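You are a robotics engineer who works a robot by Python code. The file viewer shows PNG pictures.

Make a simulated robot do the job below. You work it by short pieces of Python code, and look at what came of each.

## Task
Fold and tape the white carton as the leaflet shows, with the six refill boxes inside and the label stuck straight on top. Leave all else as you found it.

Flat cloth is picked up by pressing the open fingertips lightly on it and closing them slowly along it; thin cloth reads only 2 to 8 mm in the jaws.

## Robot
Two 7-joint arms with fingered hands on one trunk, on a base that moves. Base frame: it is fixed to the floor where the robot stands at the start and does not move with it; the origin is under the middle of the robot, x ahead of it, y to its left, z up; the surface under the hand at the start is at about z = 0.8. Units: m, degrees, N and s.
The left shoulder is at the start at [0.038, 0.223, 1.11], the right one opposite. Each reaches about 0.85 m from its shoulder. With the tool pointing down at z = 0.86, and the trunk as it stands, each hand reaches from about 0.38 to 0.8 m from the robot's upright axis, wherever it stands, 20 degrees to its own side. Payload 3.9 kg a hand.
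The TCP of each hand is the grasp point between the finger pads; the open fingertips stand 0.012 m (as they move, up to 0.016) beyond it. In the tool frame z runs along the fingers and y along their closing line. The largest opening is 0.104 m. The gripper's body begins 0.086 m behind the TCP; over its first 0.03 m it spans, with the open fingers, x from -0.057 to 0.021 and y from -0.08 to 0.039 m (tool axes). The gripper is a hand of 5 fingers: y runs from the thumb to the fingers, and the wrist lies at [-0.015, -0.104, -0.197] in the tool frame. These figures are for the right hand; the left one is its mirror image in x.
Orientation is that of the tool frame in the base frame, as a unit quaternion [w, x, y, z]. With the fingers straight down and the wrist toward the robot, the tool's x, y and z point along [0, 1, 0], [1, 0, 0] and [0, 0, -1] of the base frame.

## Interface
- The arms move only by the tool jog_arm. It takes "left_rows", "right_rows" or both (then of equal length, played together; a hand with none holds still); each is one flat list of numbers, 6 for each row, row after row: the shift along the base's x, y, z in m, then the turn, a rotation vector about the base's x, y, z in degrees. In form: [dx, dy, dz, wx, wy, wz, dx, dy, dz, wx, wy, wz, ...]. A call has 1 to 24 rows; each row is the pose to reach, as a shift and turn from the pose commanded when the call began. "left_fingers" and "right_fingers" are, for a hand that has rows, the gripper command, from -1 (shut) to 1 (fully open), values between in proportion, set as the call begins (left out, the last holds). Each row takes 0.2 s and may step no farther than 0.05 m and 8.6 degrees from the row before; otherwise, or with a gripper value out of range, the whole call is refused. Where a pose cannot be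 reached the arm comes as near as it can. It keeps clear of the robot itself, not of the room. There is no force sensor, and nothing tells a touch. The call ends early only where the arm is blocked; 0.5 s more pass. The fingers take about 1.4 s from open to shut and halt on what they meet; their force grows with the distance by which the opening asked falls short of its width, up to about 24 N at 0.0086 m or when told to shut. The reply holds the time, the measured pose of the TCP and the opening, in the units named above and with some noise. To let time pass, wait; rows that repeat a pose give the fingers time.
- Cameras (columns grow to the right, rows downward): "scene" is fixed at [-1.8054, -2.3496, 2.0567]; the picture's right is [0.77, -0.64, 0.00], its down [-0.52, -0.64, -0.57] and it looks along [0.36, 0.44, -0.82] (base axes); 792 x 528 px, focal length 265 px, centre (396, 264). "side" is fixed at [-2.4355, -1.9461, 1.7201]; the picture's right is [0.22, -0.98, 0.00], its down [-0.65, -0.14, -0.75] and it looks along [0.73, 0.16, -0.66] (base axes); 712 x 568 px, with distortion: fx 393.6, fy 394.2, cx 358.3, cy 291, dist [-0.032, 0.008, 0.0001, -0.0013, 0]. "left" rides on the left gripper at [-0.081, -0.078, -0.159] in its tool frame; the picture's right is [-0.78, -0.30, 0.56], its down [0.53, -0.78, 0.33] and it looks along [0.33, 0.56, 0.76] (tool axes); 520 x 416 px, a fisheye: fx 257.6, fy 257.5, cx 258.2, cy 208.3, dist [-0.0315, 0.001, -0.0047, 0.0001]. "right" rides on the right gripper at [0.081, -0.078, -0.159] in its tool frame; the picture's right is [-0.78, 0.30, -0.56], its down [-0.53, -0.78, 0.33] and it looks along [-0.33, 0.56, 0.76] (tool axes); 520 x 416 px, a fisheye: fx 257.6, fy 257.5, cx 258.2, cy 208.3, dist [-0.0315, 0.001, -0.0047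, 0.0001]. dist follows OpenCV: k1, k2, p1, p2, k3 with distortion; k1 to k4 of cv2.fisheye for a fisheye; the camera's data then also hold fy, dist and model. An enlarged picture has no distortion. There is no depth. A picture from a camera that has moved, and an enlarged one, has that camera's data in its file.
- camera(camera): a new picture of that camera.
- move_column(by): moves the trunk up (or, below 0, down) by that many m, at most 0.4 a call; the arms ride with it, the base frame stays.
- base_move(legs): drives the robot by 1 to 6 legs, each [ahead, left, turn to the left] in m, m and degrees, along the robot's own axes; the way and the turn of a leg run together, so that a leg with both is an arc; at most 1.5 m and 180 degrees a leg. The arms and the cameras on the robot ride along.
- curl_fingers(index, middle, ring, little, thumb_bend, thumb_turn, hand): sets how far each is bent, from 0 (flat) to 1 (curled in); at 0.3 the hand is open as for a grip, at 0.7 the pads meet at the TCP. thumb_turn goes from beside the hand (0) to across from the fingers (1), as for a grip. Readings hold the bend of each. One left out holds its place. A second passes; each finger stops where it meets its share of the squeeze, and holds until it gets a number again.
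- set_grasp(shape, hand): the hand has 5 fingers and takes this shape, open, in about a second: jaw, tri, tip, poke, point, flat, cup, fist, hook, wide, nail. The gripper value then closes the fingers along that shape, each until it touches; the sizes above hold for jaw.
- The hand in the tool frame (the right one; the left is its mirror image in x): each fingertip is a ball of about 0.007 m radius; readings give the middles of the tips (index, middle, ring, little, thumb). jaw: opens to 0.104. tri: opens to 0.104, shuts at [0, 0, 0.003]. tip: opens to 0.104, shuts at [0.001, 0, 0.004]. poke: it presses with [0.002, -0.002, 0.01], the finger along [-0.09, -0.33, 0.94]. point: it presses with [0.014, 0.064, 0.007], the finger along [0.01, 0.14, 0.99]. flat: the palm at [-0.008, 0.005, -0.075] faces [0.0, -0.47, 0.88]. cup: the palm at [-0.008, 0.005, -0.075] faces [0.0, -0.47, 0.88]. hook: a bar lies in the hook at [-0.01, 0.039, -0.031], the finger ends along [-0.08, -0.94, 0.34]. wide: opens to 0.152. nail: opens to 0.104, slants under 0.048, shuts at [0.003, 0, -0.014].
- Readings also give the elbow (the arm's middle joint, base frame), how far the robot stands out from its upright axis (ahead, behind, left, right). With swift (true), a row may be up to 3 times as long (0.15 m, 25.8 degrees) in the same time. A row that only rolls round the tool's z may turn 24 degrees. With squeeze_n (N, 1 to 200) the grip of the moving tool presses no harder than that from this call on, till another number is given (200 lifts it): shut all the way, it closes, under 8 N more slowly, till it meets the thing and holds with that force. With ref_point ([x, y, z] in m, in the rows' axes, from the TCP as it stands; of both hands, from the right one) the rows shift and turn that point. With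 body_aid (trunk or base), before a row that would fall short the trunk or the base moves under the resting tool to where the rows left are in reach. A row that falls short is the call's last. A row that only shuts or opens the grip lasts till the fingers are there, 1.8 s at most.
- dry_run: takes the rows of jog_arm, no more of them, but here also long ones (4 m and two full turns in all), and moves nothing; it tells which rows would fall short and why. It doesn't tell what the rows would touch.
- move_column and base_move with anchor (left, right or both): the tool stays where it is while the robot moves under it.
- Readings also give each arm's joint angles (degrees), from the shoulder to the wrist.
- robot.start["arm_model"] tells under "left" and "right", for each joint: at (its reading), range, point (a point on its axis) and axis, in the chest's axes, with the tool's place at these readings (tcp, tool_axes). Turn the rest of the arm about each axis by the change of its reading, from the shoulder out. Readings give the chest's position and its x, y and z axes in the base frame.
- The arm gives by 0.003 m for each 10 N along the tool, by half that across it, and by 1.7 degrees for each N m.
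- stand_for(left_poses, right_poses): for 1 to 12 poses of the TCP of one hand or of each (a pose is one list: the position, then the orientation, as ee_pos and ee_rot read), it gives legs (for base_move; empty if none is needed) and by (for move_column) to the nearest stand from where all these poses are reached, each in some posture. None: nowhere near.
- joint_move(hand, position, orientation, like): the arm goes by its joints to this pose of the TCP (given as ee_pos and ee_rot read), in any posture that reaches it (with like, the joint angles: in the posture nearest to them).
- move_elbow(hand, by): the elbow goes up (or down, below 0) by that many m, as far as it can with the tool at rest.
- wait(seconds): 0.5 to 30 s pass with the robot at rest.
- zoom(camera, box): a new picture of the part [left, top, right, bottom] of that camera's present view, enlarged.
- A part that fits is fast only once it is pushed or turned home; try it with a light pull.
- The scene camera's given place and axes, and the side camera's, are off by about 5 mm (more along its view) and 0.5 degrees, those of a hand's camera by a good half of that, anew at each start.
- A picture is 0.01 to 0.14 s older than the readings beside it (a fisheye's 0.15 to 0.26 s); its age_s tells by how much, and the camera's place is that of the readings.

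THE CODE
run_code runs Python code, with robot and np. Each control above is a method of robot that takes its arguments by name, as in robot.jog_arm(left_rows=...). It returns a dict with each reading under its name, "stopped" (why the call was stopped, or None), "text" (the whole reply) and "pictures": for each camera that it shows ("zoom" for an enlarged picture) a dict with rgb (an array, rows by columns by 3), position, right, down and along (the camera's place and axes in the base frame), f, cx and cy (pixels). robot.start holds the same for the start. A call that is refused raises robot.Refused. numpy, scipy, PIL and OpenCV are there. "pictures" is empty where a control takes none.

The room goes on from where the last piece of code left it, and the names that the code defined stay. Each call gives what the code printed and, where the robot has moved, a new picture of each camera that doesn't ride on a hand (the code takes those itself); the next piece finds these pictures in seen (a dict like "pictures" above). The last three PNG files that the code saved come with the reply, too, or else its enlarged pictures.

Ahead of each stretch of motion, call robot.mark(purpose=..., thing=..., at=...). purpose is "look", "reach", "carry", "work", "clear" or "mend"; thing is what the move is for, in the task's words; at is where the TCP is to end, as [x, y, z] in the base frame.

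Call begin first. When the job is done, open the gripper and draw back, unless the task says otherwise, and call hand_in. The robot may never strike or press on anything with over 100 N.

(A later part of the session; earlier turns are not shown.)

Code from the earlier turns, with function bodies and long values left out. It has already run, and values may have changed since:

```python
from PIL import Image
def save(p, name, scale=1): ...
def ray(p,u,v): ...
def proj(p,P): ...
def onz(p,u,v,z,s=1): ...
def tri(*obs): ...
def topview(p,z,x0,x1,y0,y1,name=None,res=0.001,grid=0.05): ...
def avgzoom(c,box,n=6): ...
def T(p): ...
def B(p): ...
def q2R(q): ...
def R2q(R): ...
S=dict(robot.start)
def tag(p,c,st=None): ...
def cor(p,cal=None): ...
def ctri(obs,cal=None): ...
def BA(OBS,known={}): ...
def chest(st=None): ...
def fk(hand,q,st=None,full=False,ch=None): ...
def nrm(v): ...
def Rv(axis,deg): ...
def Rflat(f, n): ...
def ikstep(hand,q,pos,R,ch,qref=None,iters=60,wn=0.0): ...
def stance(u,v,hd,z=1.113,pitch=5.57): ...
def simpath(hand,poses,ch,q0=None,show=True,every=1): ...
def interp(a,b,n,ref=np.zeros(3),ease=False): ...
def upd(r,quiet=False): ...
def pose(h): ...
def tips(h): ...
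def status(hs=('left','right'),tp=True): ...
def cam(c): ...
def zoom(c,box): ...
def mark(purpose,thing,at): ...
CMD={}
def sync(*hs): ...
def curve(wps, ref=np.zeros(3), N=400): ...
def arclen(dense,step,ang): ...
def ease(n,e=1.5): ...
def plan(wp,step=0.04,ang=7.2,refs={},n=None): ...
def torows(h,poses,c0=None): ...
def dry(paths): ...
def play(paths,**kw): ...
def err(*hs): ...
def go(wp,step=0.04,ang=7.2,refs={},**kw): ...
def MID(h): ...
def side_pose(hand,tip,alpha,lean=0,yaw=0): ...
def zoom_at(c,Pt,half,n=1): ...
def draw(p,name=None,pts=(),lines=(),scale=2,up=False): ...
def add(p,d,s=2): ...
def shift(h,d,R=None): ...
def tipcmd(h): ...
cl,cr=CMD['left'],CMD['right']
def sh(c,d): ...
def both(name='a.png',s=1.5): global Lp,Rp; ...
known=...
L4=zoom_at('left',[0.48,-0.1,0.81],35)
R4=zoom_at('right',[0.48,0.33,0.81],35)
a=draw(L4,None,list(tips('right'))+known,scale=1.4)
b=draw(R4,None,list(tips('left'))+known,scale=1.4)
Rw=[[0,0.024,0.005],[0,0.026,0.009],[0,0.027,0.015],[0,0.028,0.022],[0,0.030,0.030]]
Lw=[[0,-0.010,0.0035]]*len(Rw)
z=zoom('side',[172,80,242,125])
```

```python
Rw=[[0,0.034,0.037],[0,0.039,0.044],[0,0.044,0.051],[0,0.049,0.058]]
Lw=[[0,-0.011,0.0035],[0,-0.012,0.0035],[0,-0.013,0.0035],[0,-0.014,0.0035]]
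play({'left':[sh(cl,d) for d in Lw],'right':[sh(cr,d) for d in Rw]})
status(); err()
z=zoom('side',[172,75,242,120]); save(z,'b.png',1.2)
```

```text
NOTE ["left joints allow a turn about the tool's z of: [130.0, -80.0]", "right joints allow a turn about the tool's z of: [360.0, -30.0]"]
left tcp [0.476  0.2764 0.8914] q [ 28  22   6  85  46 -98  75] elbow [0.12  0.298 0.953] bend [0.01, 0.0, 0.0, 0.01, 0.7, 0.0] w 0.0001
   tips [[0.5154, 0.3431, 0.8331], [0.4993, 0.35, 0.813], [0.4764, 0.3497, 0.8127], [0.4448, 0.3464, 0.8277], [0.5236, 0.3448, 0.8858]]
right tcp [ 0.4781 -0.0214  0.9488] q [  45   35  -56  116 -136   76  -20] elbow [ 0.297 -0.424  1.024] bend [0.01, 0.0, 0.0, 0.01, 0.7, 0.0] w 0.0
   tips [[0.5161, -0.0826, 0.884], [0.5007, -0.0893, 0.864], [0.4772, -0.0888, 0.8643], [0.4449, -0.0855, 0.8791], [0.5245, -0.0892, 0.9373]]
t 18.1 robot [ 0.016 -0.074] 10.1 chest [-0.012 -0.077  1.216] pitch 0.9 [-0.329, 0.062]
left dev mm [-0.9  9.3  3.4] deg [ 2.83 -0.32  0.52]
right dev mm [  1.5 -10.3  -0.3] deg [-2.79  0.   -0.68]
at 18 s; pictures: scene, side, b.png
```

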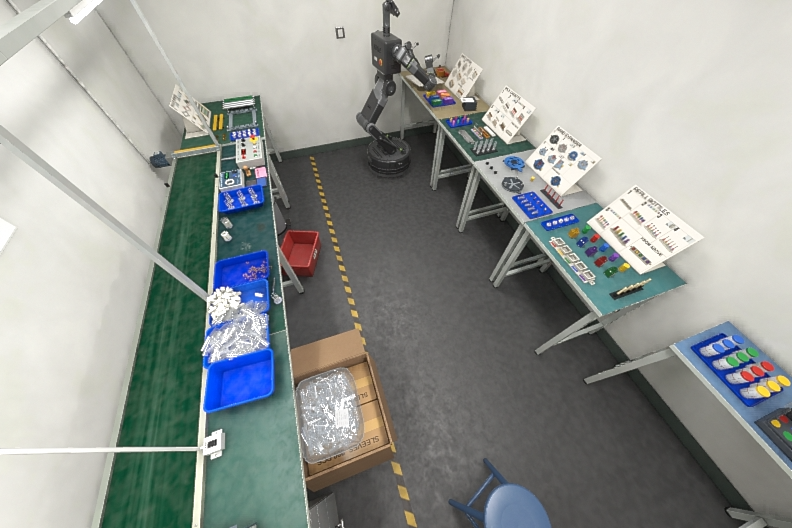

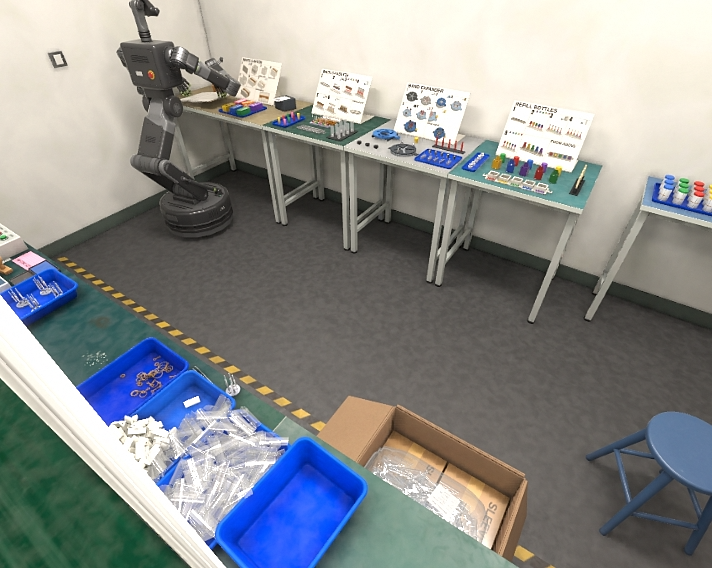

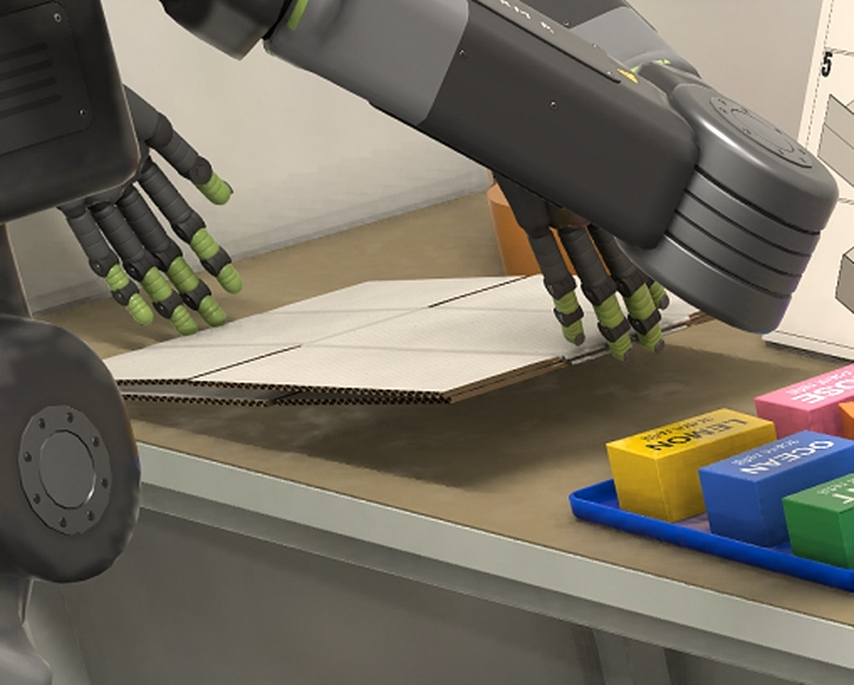

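```python
R4=zoom_at('right',[0.48,0.33,0.81],35); z=zoom_at('side',[0.43,0.33,0.81],8,4)
a=draw(R4,None,list(tips('left'))+known,scale=1.4); b=draw(z,None,list(tips('left'))+known,scale=1.28)
h=min(a.shape[0],b.shape[0]); Image.fromarray(np.hstack([a[:h],b[:h]])).save('a.png')
z=zoom_at('side',[0.35,0.1,0.84],18,4); draw(z,'b.png',scale=1.8)
```

```text
at 18 s; pictures: a.png, b.png
```

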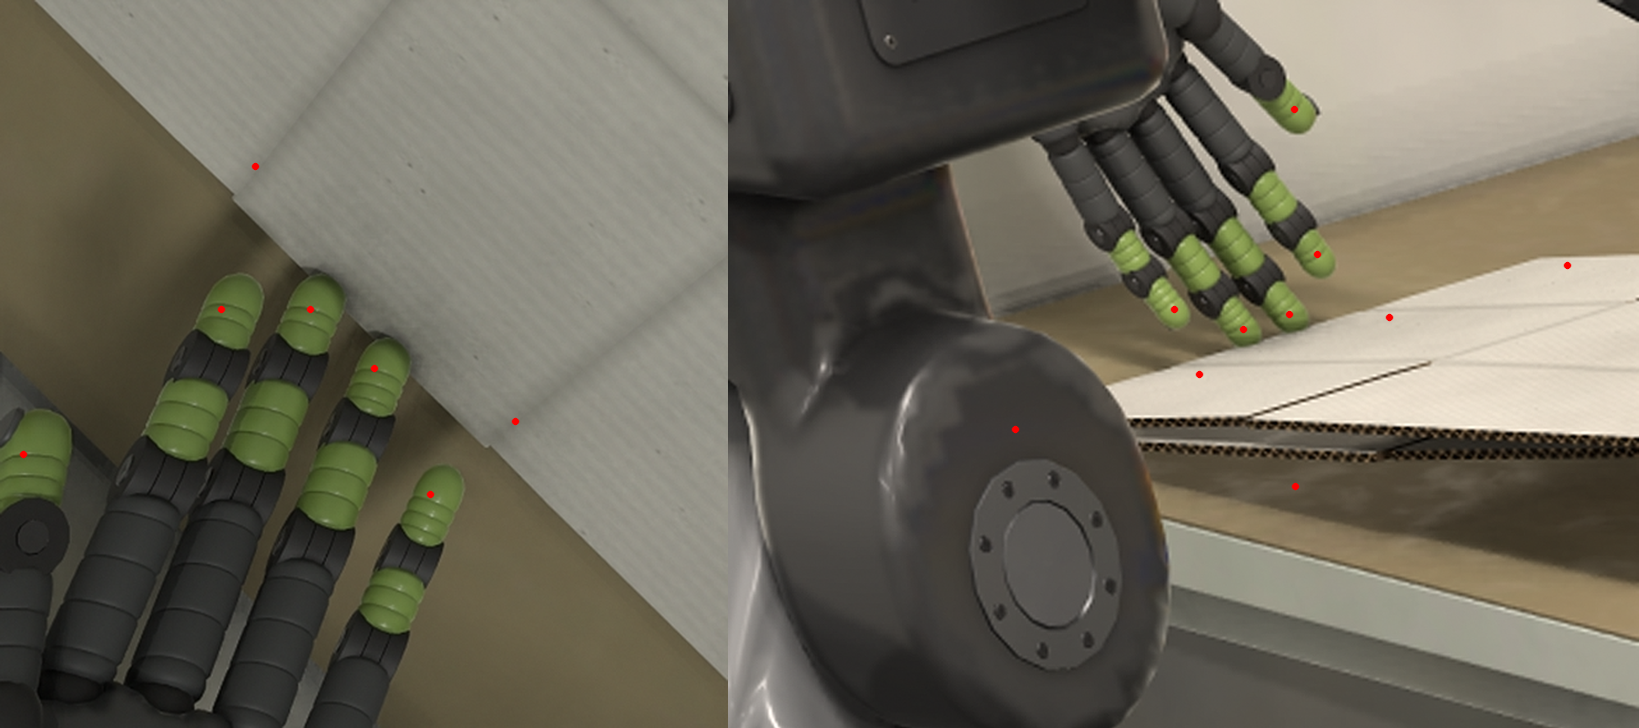

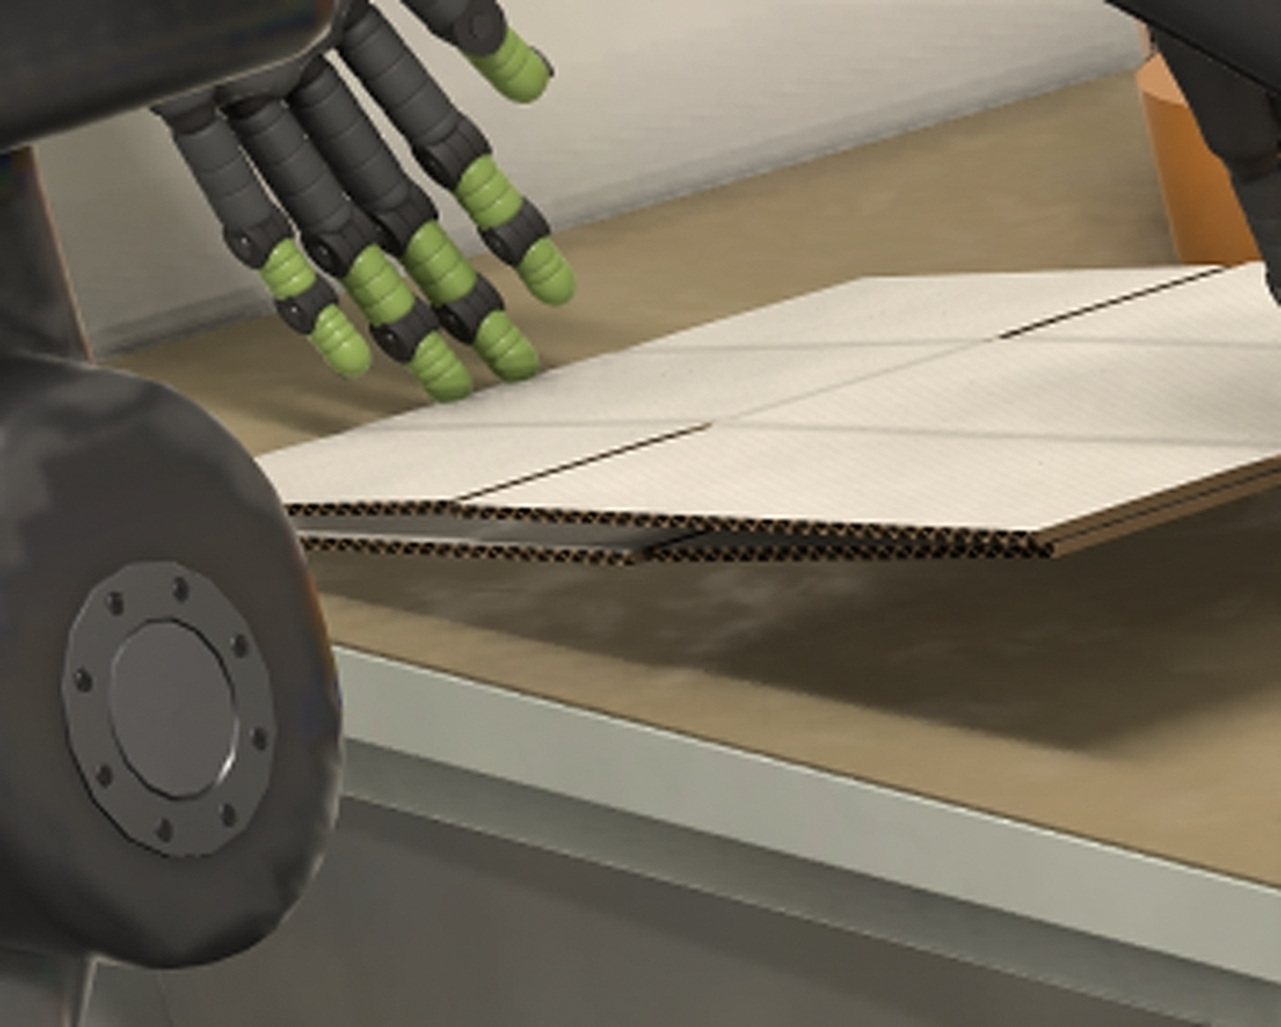

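```python
Rw=[[0,0.050,0.058],[0,0.054,0.058],[0,0.059,0.058],[0,0.064,0.058]]
Lw=[[0,-0.014,-0.001],[0,-0.016,-0.003],[0,-0.018,-0.004],[0,-0.019,-0.004]]
play({'left':[sh(cl,d) for d in Lw],'right':[sh(cr,d) for d in Rw]})
status(); err()
z=zoom('side',[172,75,242,120]); save(z,'b.png',1.2)
```

```text
NOTE ["left joints allow a turn about the tool's z of: [130.0, -80.0]", "right joints allow a turn about the tool's z of: [360.0, -30.0]"]
left tcp [0.4758 0.2722 0.8873] q [ 27  21   6  87  44 -97  75] elbow [0.119 0.292 0.953] bend [0.0, 0.0, 0.0, 0.01, 0.7, 0.0] w 0.0001
   tips [[0.5152, 0.3412, 0.8318], [0.4993, 0.3486, 0.8117], [0.476, 0.3481, 0.8126], [0.4447, 0.344, 0.8257], [0.5228, 0.3411, 0.8846]]
right tcp [ 0.4783 -0.0158  0.9479] q [  47   32  -57  115 -137   78  -19] elbow [ 0.306 -0.416  1.024] bend [0.0, 0.0, 0.0, 0.01, 0.7, 0.0] w 0.0
   tips [[0.5158, -0.0796, 0.8853], [0.5009, -0.0887, 0.8661], [0.4756, -0.0876, 0.8645], [0.4445, -0.0819, 0.8803], [0.524, -0.0846, 0.9388]]
t 19.5 robot [ 0.016 -0.075] 10.1 chest [-0.012 -0.08   1.215] pitch 0.8 [-0.329, 0.062]
left dev mm [-1.2 10.   6.8] deg [ 4.79 -0.97  1.06]
right dev mm [  1.7 -19.7  -1.2] deg [-4.7  -0.13 -1.37]
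at 19 s; pictures: scene, side, b.png
```

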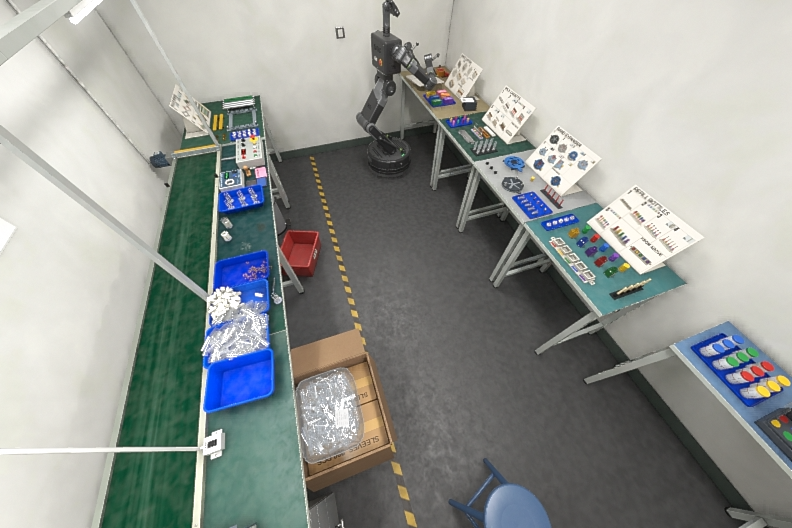

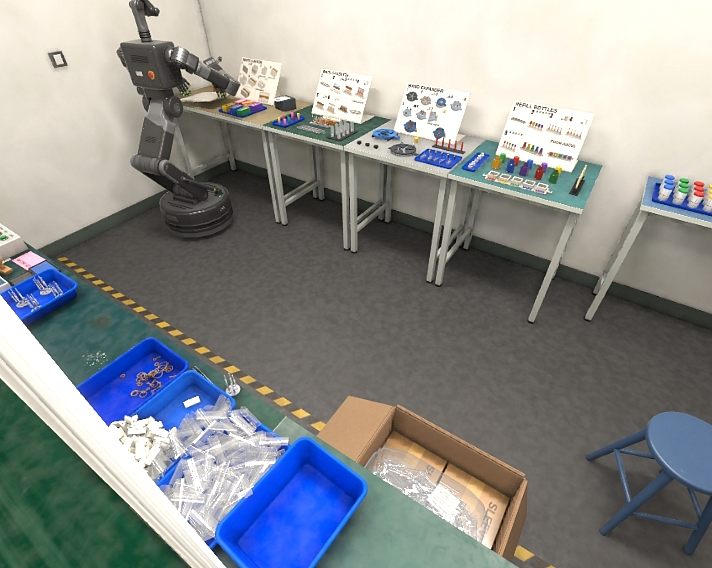

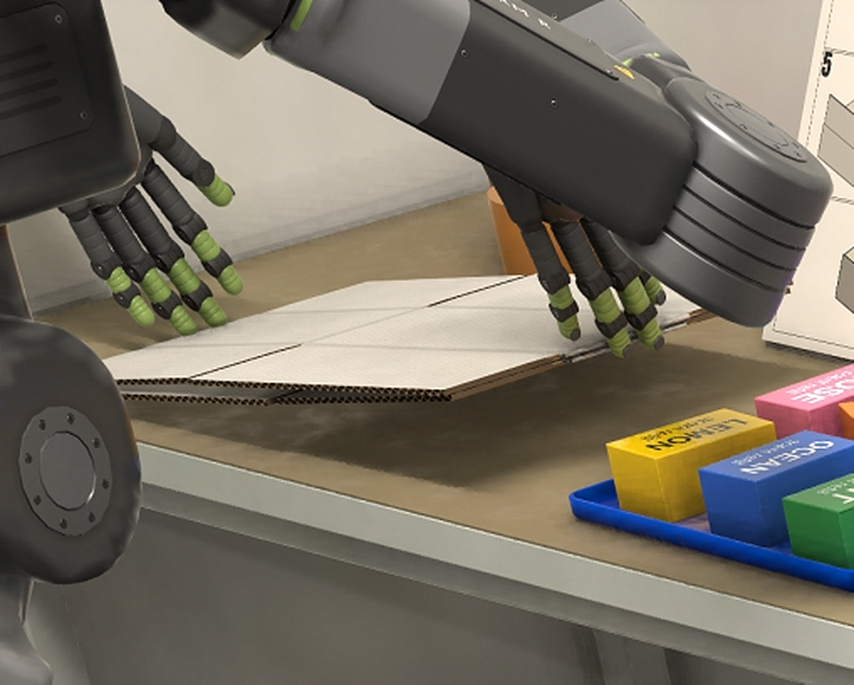

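```python
z_old=z if False else None
z2=zoom_at('side',[0.35,0.1,0.84],18,4); draw(z2,'b.png',scale=1.8)
```

```text
at 19 s; pictures: b.png
```

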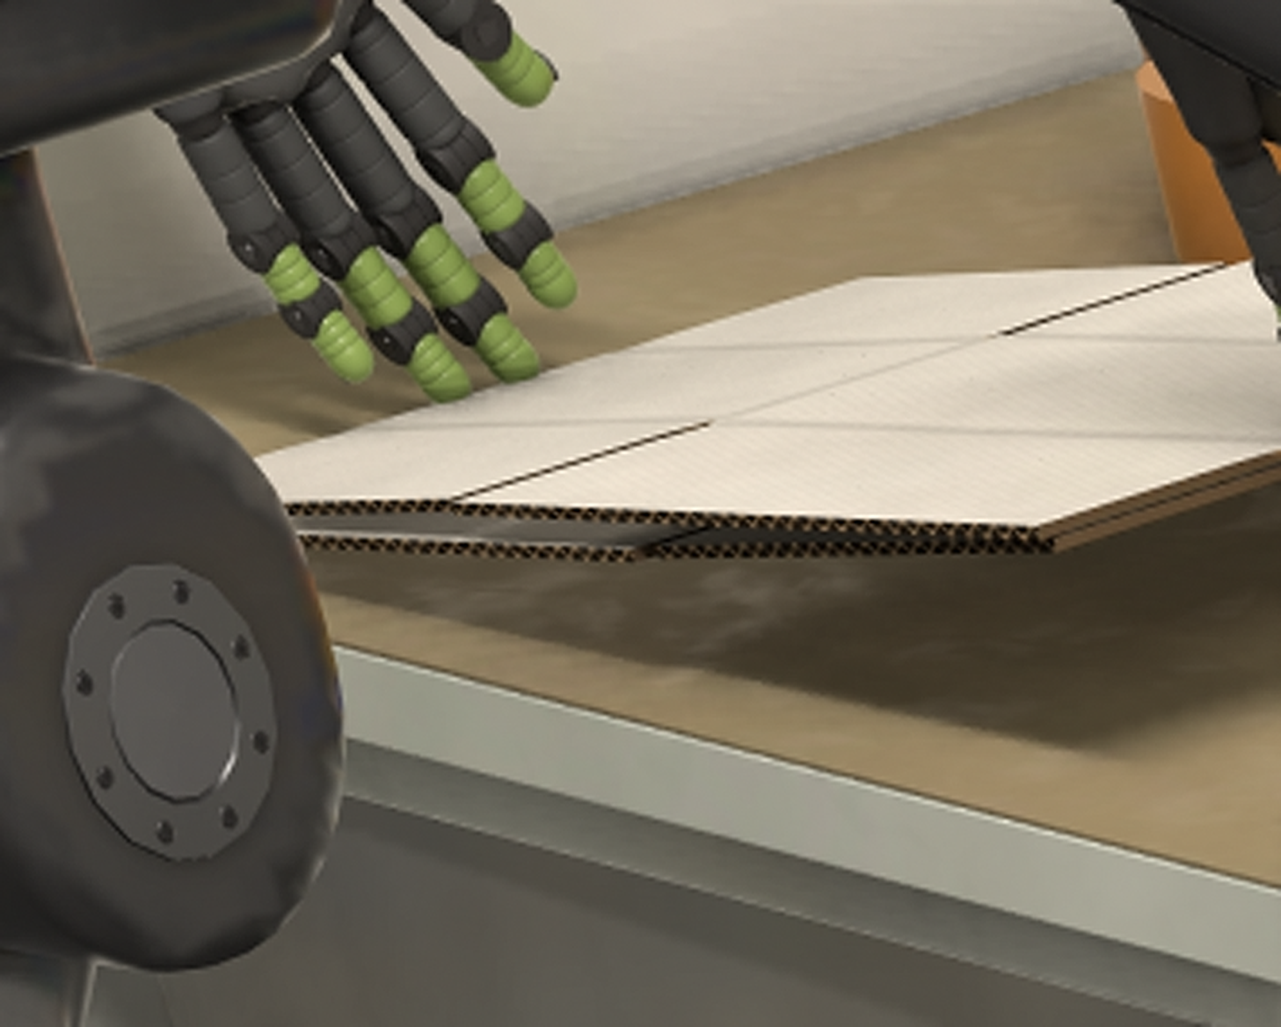

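```python
mark('mend','white carton',cr[0]+[0,0.014,0.05])
Rw=[[0,0.054,0.055],[0,0.043,0.042],[0,0.036,0.027],[0,0.031,0.014],[0,0.025,0.008],[0,0.016,0.010],[0.003,0.014,0.025],[0.010,0.022,0.045]]
Lw=[[0,-0.014,-0.002],[0,-0.008,0.001],[0,-0.004,0.003],[0,-0.002,0.005],[0,0.001,0.007],[0,0.004,0.013],[-0.003,0.003,0.030],[-0.012,-0.008,0.05]]
play({'left':[sh(cl,d) for d in Lw],'right':[sh(cr,d) for d in Rw]})
r=upd(robot.curl_fingers(hand='left',index=0.0,middle=1.0,ring=1.0,little=1.0))
status(); err(); print(S['left_fingertips'])
R5=zoom_at('right',[0.42,0.2,0.81],100); draw(R5,'a.png',known+list(tips('left')),scale=2)
z=zoom('side',[172,75,242,120]); draw(z,'b.png',known,scale=1.5)
```

```text
NOTE ["left joints allow a turn about the tool's z of: [150.0, -80.0]", "right joints allow a turn about the tool's z of: [360.0, -40.0]"]
left tcp [0.4628 0.2747 0.9339] q [  29   26    6   90   54 -103   81] elbow [0.116 0.315 0.966] bend [0.0, 0.34, 0.4, 0.45, 0.34, 0.16] w 0.039
   tips [[0.5024, 0.3413, 0.8717], [0.4722, 0.2907, 0.8837], [0.4488, 0.293, 0.8843], [0.4197, 0.3058, 0.8841], [0.5109, 0.3423, 0.9245]]
right tcp [ 0.4865 -0.0388  0.9354] q [  43   39  -54  115 -133   68  -24] elbow [ 0.282 -0.451  1.022] bend [0.0, 0.0, 0.0, 0.01, 0.7, 0.0] w 0.0
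   tips [[0.5259, -0.0968, 0.8672], [0.5099, -0.0979, 0.8473], [0.4846, -0.0987, 0.8481], [0.454, -0.0998, 0.8626], [0.5337, -0.1054, 0.9205]]
t 23.1 robot [ 0.016 -0.074] 10.1 chest [-0.011 -0.077  1.215] pitch 1.0 [-0.329, 0.062]
left dev mm [-2.1  1.5 -0.6] deg [-0.13  0.05  0.08]
right dev mm [-0.1 -0.7 -0.7] deg [0.09 0.03 0.03]
[[-0.0122, 0.0955, -0.0247], [0.0109, 0.0516, 0.0093], [0.0322, 0.0441, 0.0027], [0.0591, 0.0403, -0.0138], [-0.0406, 0.0559, -0.0469]]
at 23 s; pictures: scene, side, a.png, b.png
```

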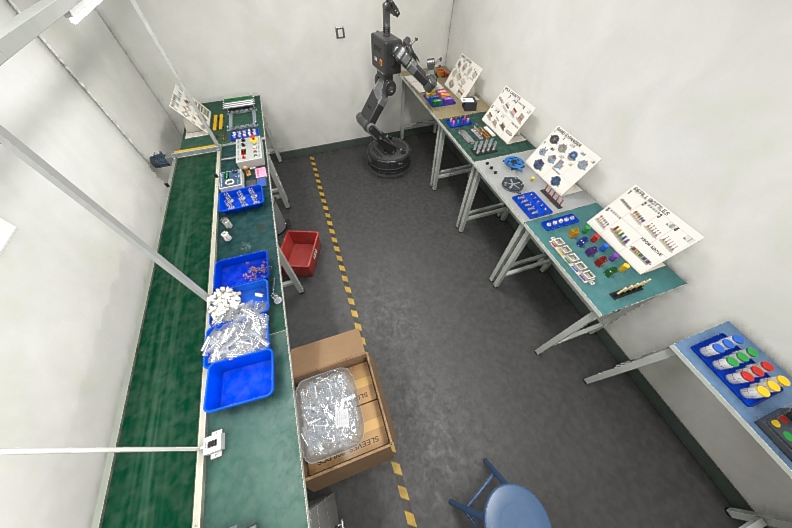

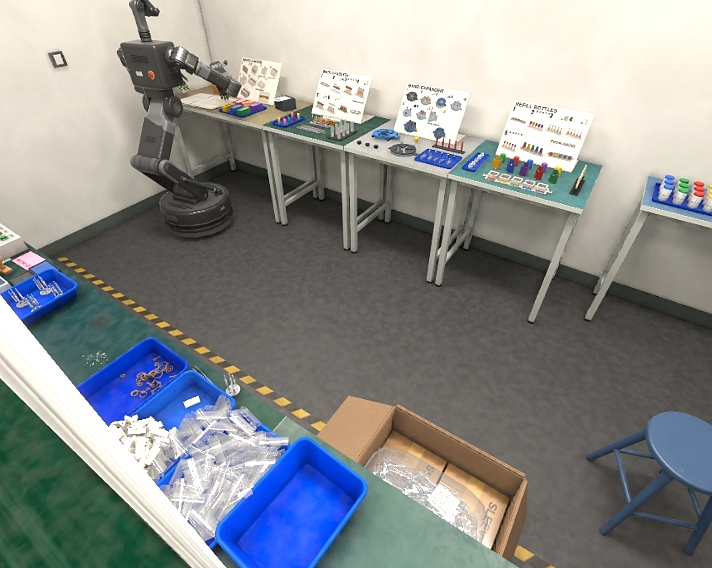

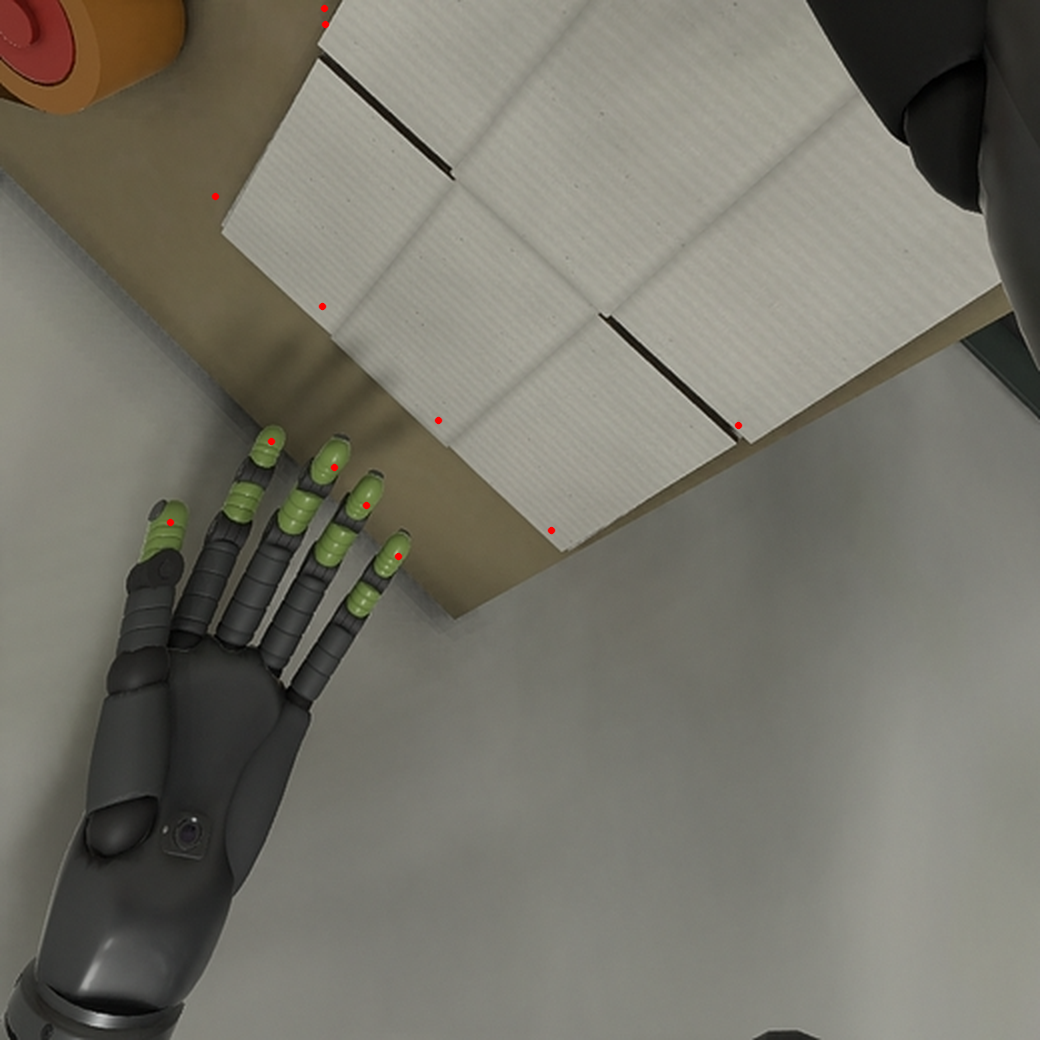

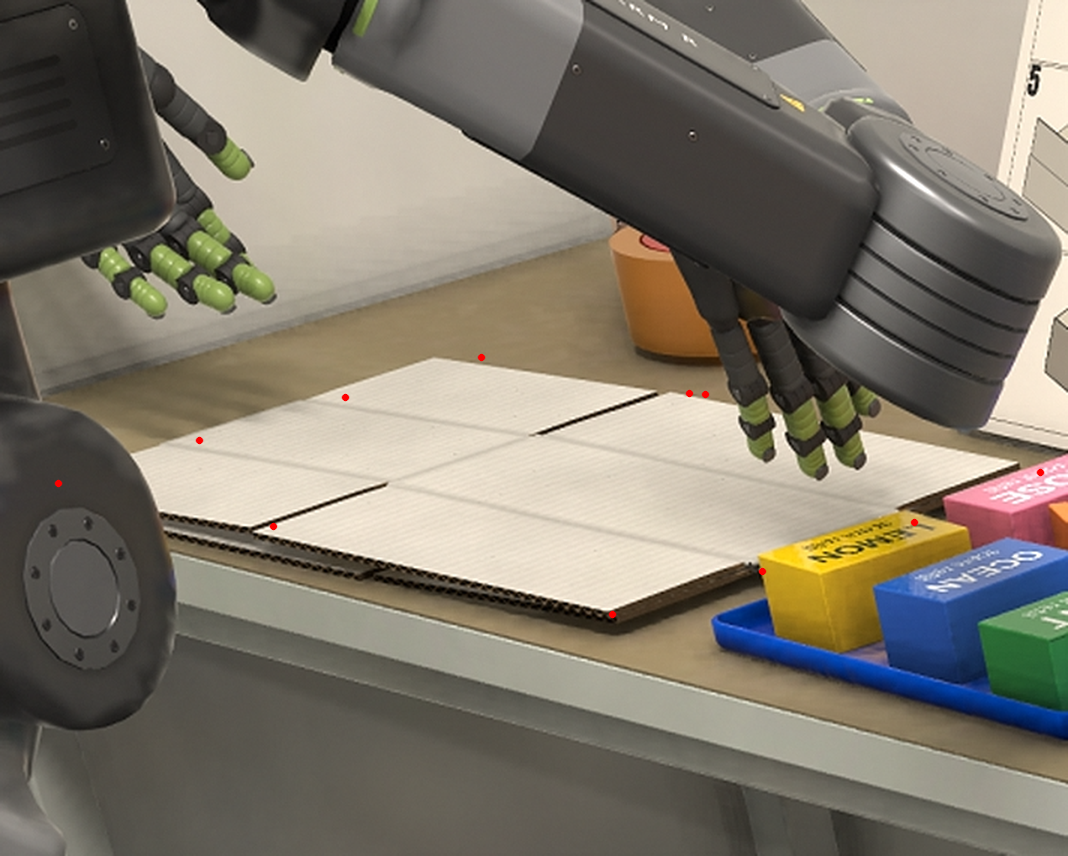

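```python
def tz(p,u,v,z,s=2): return T(onz(cor(p),u,v,z,s))
m={'farleft':(222,230,.8065),'nearleft':(563,551,.8065),'slot_near_R':(751,442,.8125),'slot_far_R':(318,44,.8125),'lip':(1000,282,.8125),'crease_near_R':(610,316,.8125),'crease_far_R':(450,170,.8125),'lcn':(448,447,.8065),'lcf':(331,337,.8065),'tcorner':(457,619,.8),'tedge':(1010,313,.8)}
for k,v in m.items(): print(k,tz(R5,*v))
print('side', tz(z,612,612,.8125,1.5),tz(z,1018,464,.8125,1.5),tz(z,672,392,.8125,1.5),tz(z,435,358,.8065,1.5), tz(z,362,574,.803,1.5))
IDX={'left':np.array([-0.0115,0.093,-0.0205]),'right':np.array([0.0115,0.093,-0.0205])}
def fpose(hand,ref,tip,alpha,lean=0,yaw=0):
    R=side_pose(hand,[0,0,0],alpha,lean,yaw)[1]; return np.array(tip,float)-R@ref,R
pl=fpose('left',IDX['left'],[0.318,0.135,0.812],48,0,-12)
pr=side_pose('right',[0.515,0.085,0.828],70,18)
print(pl[0],pr[0])
pl0=fpose('left',IDX['left'],[0.37,0.20,0.86],55,0,-8); pr0=side_pose('right',[0.51,0.04,0.85],70,14)
paths=plan({'left':[pl0,pl],'right':[pr0,pr]},refs={'left':IDX['left'],'right':MID('right')}); print(len(paths['left']))
for h in paths: simpath(h,paths[h],chest(),every=4)
print('cams',pl[0]+pl[1]@[-0.081,-0.078,-0.159],pr[0]+pr[1]@[0.081,-0.078,-0.159])
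```

```text
farleft [0.6101 0.3502 0.8065]
nearleft [0.3351 0.3385 0.8065]
slot_near_R [0.3392 0.16   0.8125]
slot_far_R [0.6208 0.1727 0.8125]
lip [0.345  0.0042 0.8125]
crease_near_R [0.4276 0.1658 0.8125]
crease_far_R [0.5316 0.1711 0.8125]
lcn [0.4244 0.3454 0.8065]
lcf [0.519  0.3496 0.8065]
tcorner [0.3268 0.4905 0.8   ]
tedge [0.3247 0.0182 0.8   ]
side [ 0.3475 -0.0976  0.8125] [ 0.6295 -0.0836  0.8125] [0.6218 0.1713 0.8125] [0.6107 0.3517 0.8065] [0.3411 0.0838 0.803 ]
[0.2494 0.0864 0.8582] [0.5076 0.1214 0.9258]
9
0 [  27   25    6   93   54 -103   81] err 0.000 elbow [0.107 0.314 0.957] wrist [0.365 0.389 1.097]
4 [ -1  19  12 125  56 -98  81] err 0.000 elbow [-0.02   0.26   0.906] wrist [0.235 0.303 1.065]
8 [-26  10   8 133  52 -78  61] err 0.000 elbow [-0.147  0.185  0.918] wrist [0.144 0.237 0.985]
0 [  43   37  -55  113 -133   68  -24] err 0.000 elbow [ 0.284 -0.44   1.022] wrist [ 0.403 -0.169  1.089]
4 [  46   25  -56  103 -134   66  -22] err 0.000 elbow [ 0.306 -0.371  1.007] wrist [ 0.421 -0.101  1.083]
8 [  45   15  -57   92 -137   56  -24] err 0.000 elbow [ 0.303 -0.319  0.991] wrist [ 0.43  -0.05   1.048]
cams [0.2358 0.1953 1.019 ] [ 0.5346 -0.0274  1.0484]
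at 23 s; pictures: none, as the robot has not moved
```

```python
def play(paths,**kw):
    n=len(next(iter(paths.values()))); k=int(np.ceil(n/24)); m=int(np.ceil(n/k))
    for i in range(0,n,m):
        args={h+'_rows':torows(h,ps[i:i+m]) for h,ps in paths.items()}
        r=upd(robot.jog_arm(**args,**kw))
        for h,ps in paths.items(): CMD[h]=ps[i:i+m][-1]
        extra=[l for l in r['text'].split('\n') if l.split(':')[0] not in robot.start and not l.startswith('at ') and 'allow a turn' not in l]
        if extra: print('NOTE',extra)
        if r.get('stopped'): break
    return r
mark('reach','white carton',pl[0])
pl=fpose('left',IDX['left'],[0.320,0.135,0.815],48,0,-12)
go({'left':[pl0,pl],'right':[pr0,pr]},refs={'left':IDX['left'],'right':MID('right')})
status(); err(); print(S['left_fingertips'])
R5=zoom_at('right',[0.38,0.15,0.83],80); draw(R5,'a.png',list(tips('left')),scale=1.6)
z=zoom('side',[172,75,242,120]); draw(z,'b.png',scale=1.3)
```

```text
left tcp [0.2514 0.0835 0.8613] q [-26  14   5 134  52 -74  65] elbow [-0.151  0.209  0.924] bend [0.0, 0.93, 0.94, 0.94, 0.34, 0.19] w 0.0391
   tips [[0.3222, 0.1365, 0.8149], [0.2261, 0.1193, 0.8818], [0.2146, 0.1286, 0.8769], [0.2009, 0.1338, 0.8673], [0.3126, 0.1399, 0.8682]]
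right tcp [0.5075 0.121  0.9256] q [  45   15  -58   92 -138   57  -23] elbow [ 0.303 -0.317  0.992] bend [0.0, 0.0, 0.0, 0.01, 0.7, 0.0] w 0.0
   tips [[0.5441, 0.0776, 0.8438], [0.5271, 0.0827, 0.8258], [0.5018, 0.0814, 0.8275], [0.4719, 0.0767, 0.8428], [0.5543, 0.0598, 0.8946]]
t 26.3 robot [ 0.016 -0.074] 10.1 chest [-0.013 -0.078  1.215] pitch 0.9 [-0.329, 0.062]
left dev mm [ 0.  -2.9  0.1] deg [0.05 0.05 0.29]
right dev mm [-0.1 -0.5 -0.2] deg [-0.44 -0.19 -0.21]
[[-0.0125, 0.0962, -0.0238], [0.0102, -0.0183, -0.0436], [0.0232, -0.0196, -0.052], [0.0404, -0.0208, -0.0553], [-0.0406, 0.0559, -0.0469]]
at 26 s; pictures: scene, side, a.png, b.png
```

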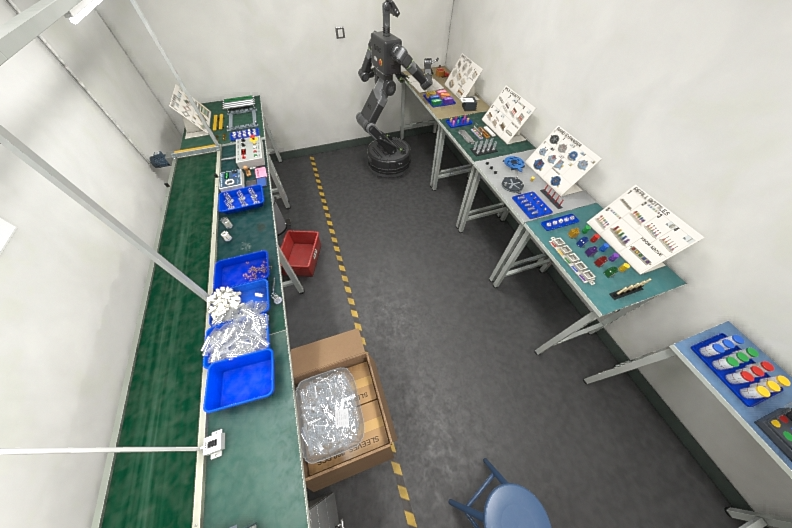

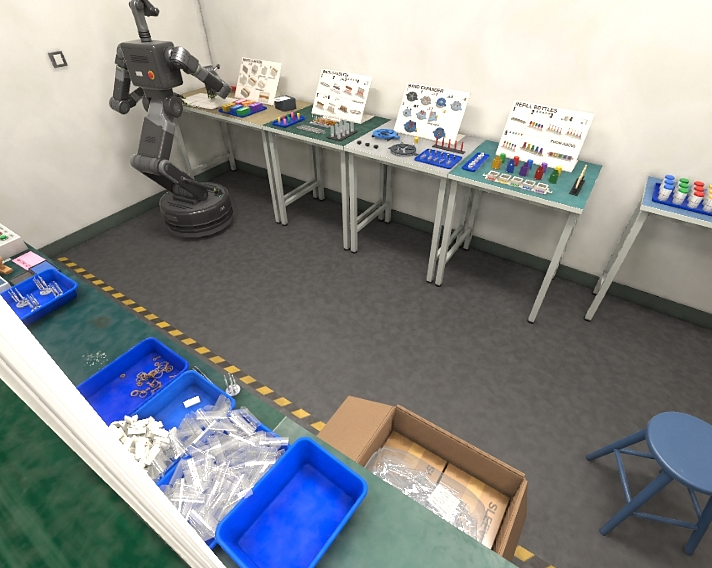

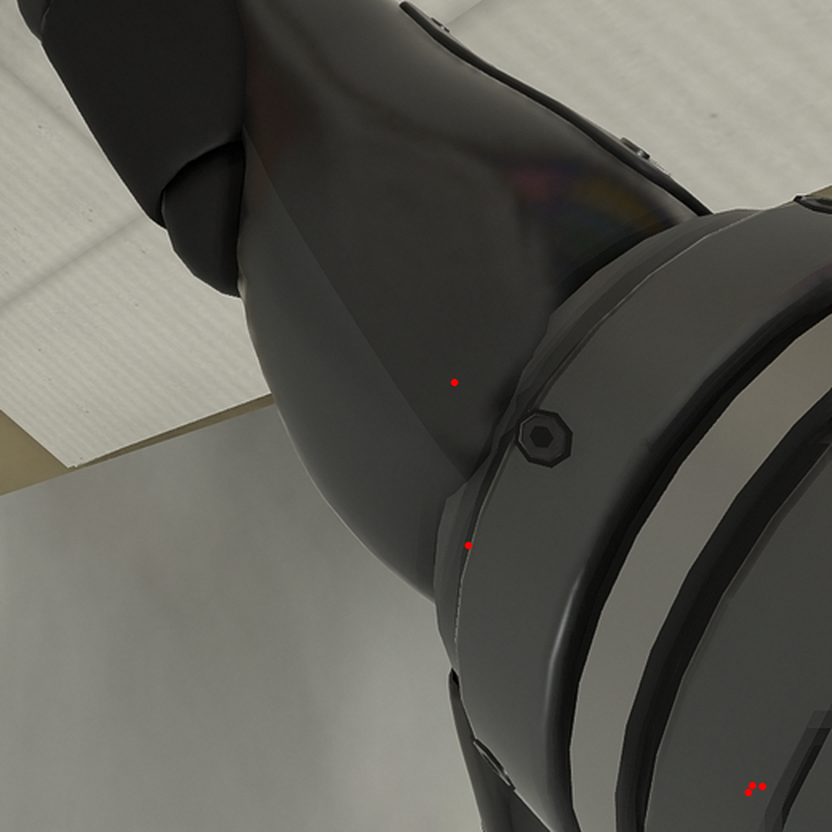

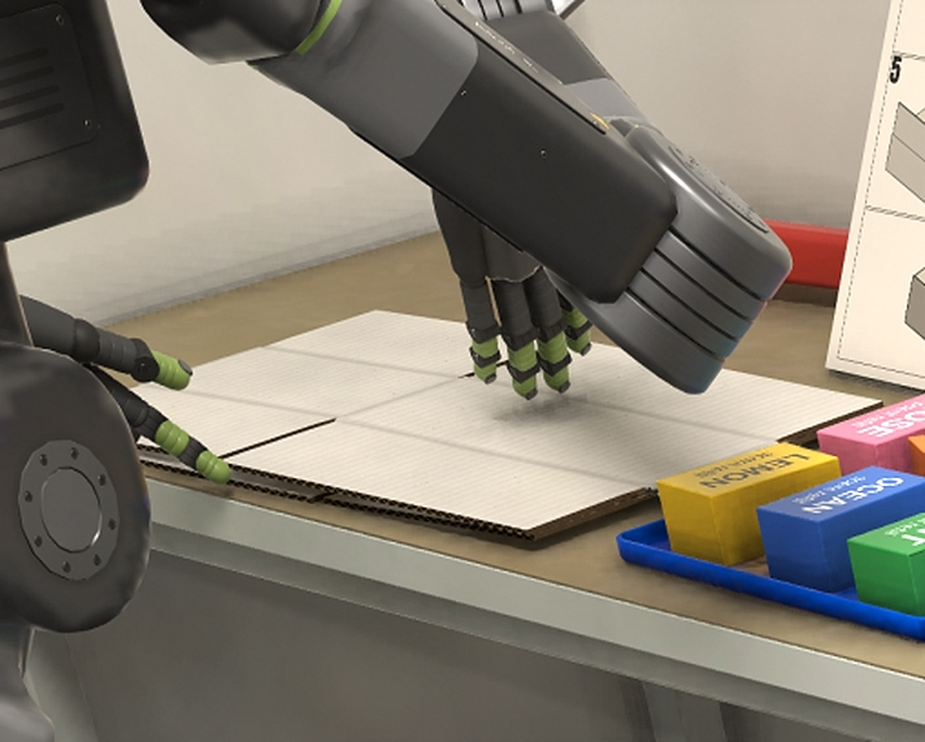

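```python
mark('work','white carton',CMD['left'][0]+[0.01,0,-0.006])
go({'left':[shift('left',[0.003,0,-0.006]),shift('left',[0.008,0,-0.0063])],'right':[shift('right',[-0.006,0.003,-0.005]),shift('right',[-0.006,0.003,-0.010])]},step=0.005)
status(); err()
z=zoom_at('side',[0.38,0.1,0.82],16,3); draw(z,'b.png',tips('left'),scale=1.4)
```

```text
left tcp [0.2586 0.0851 0.8544] q [-25  14   5 132  52 -74  65] elbow [-0.142  0.211  0.926] bend [0.0, 1.0, 1.0, 1.0, 0.33, 0.22] w 0.0397
   tips [[0.3291, 0.1394, 0.8074], [0.2398, 0.1367, 0.8724], [0.2266, 0.1431, 0.8651], [0.2122, 0.1494, 0.8579], [0.3198, 0.1415, 0.8613]]
right tcp [0.5001 0.1218 0.9206] q [  44   15  -58   92 -139   57  -22] elbow [ 0.301 -0.318  0.988] bend [0.0, 0.01, 0.0, 0.01, 0.7, 0.0] w 0.0
   tips [[0.5369, 0.0779, 0.8392], [0.5209, 0.0845, 0.8225], [0.4947, 0.0817, 0.8228], [0.4647, 0.0772, 0.8379], [0.5468, 0.0603, 0.8901]]
t 27.8 robot [ 0.015 -0.074] 10.1 chest [-0.013 -0.077  1.216] pitch 0.8 [-0.329, 0.062]
left dev mm [-0.8 -1.3 -0.5] deg [0.05 0.05 0.29]
right dev mm [-1.5 -2.6  4.8] deg [-0.79 -0.42 -0.42]
at 28 s; pictures: scene, side, b.png
```

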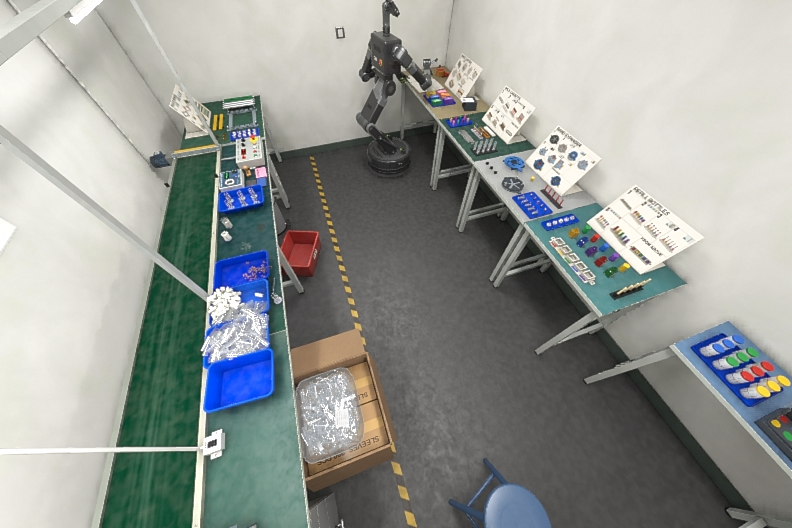

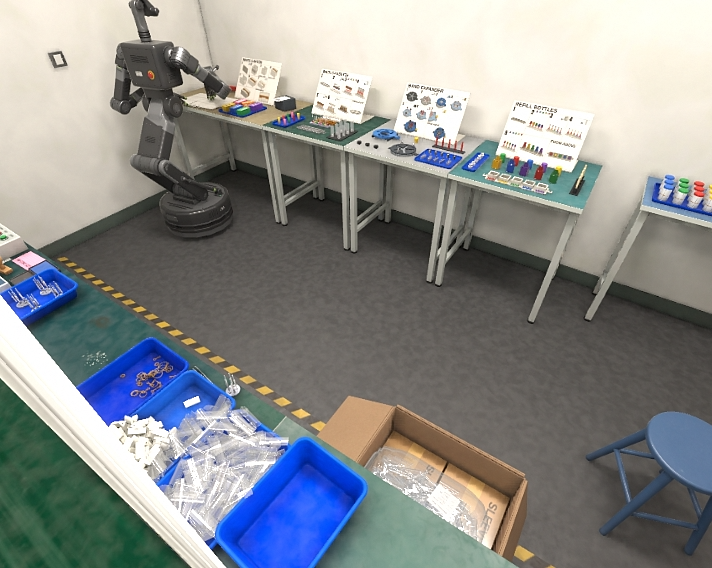

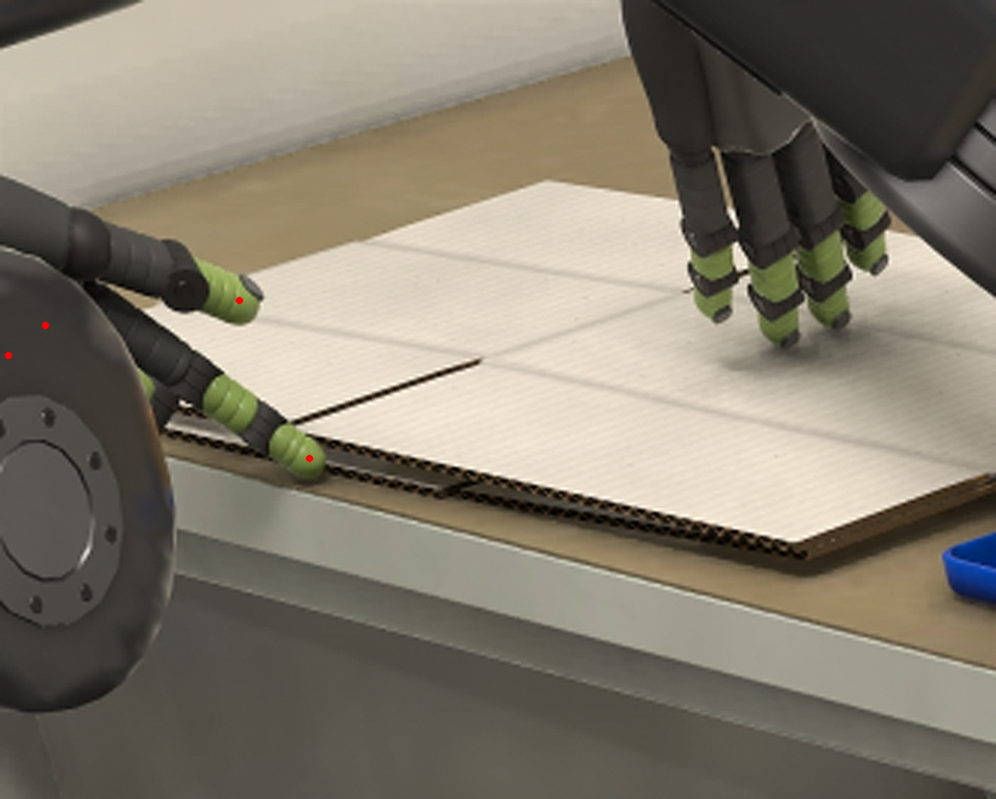

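```python
c0=CMD['left']; t0=np.array([0.3295,0.139,0.8078])
def at_tip(p): return (c0[0]+np.array(p)-t0,c0[1])
def lip(phi,pre):
    a=np.radians(phi); r=0.089-pre
    return [0.429-r*np.cos(a)-0.0065,0.139,0.8122+r*np.sin(a)-0.003]
seq=[at_tip([0.334,0.139,0.8085]),at_tip(lip(0,0.005)),at_tip(lip(2,0.007))]+[at_tip(lip(a,0.007)) for a in (6,12,19,27,35)]
mark('work','white carton',seq[-1][0])
play({'left':seq}); status(); err()
z=zoom_at('side',[0.38,0.1,0.84],16,3); draw(z,'b.png',tips('left'),scale=1.4)
```

```text
left tcp [0.2821 0.088  0.9016] q [-16  16   4 136  52 -83  75] elbow [-0.102  0.228  0.912] bend [0.0, 1.0, 1.0, 1.0, 0.33, 0.24] w 0.0432
   tips [[0.3503, 0.1515, 0.8486], [0.263, 0.1395, 0.9197], [0.2497, 0.1457, 0.9127], [0.235, 0.1517, 0.9057], [0.3427, 0.1451, 0.9069]]
right tcp [0.505  0.1242 0.922 ] q [  44   15  -58   92 -139   56  -23] elbow [ 0.304 -0.319  0.987] bend [0.0, 0.01, 0.02, 0.01, 0.7, 0.0] w 0.0
   tips [[0.5436, 0.0815, 0.8407], [0.5269, 0.0862, 0.8248], [0.5032, 0.0878, 0.8254], [0.4715, 0.0799, 0.8384], [0.553, 0.0637, 0.8916]]
t 30.0 robot [ 0.016 -0.074] 10.1 chest [-0.014 -0.076  1.214] pitch 0.8 [-0.329, 0.062]
left dev mm [-3.1  1.6 -1.7] deg [-0.24  1.22  0.95]
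right dev mm [ 3.4 -0.2  6.2] deg [-0.24 -1.26  0.41]
at 30 s; pictures: scene, side, b.png
```

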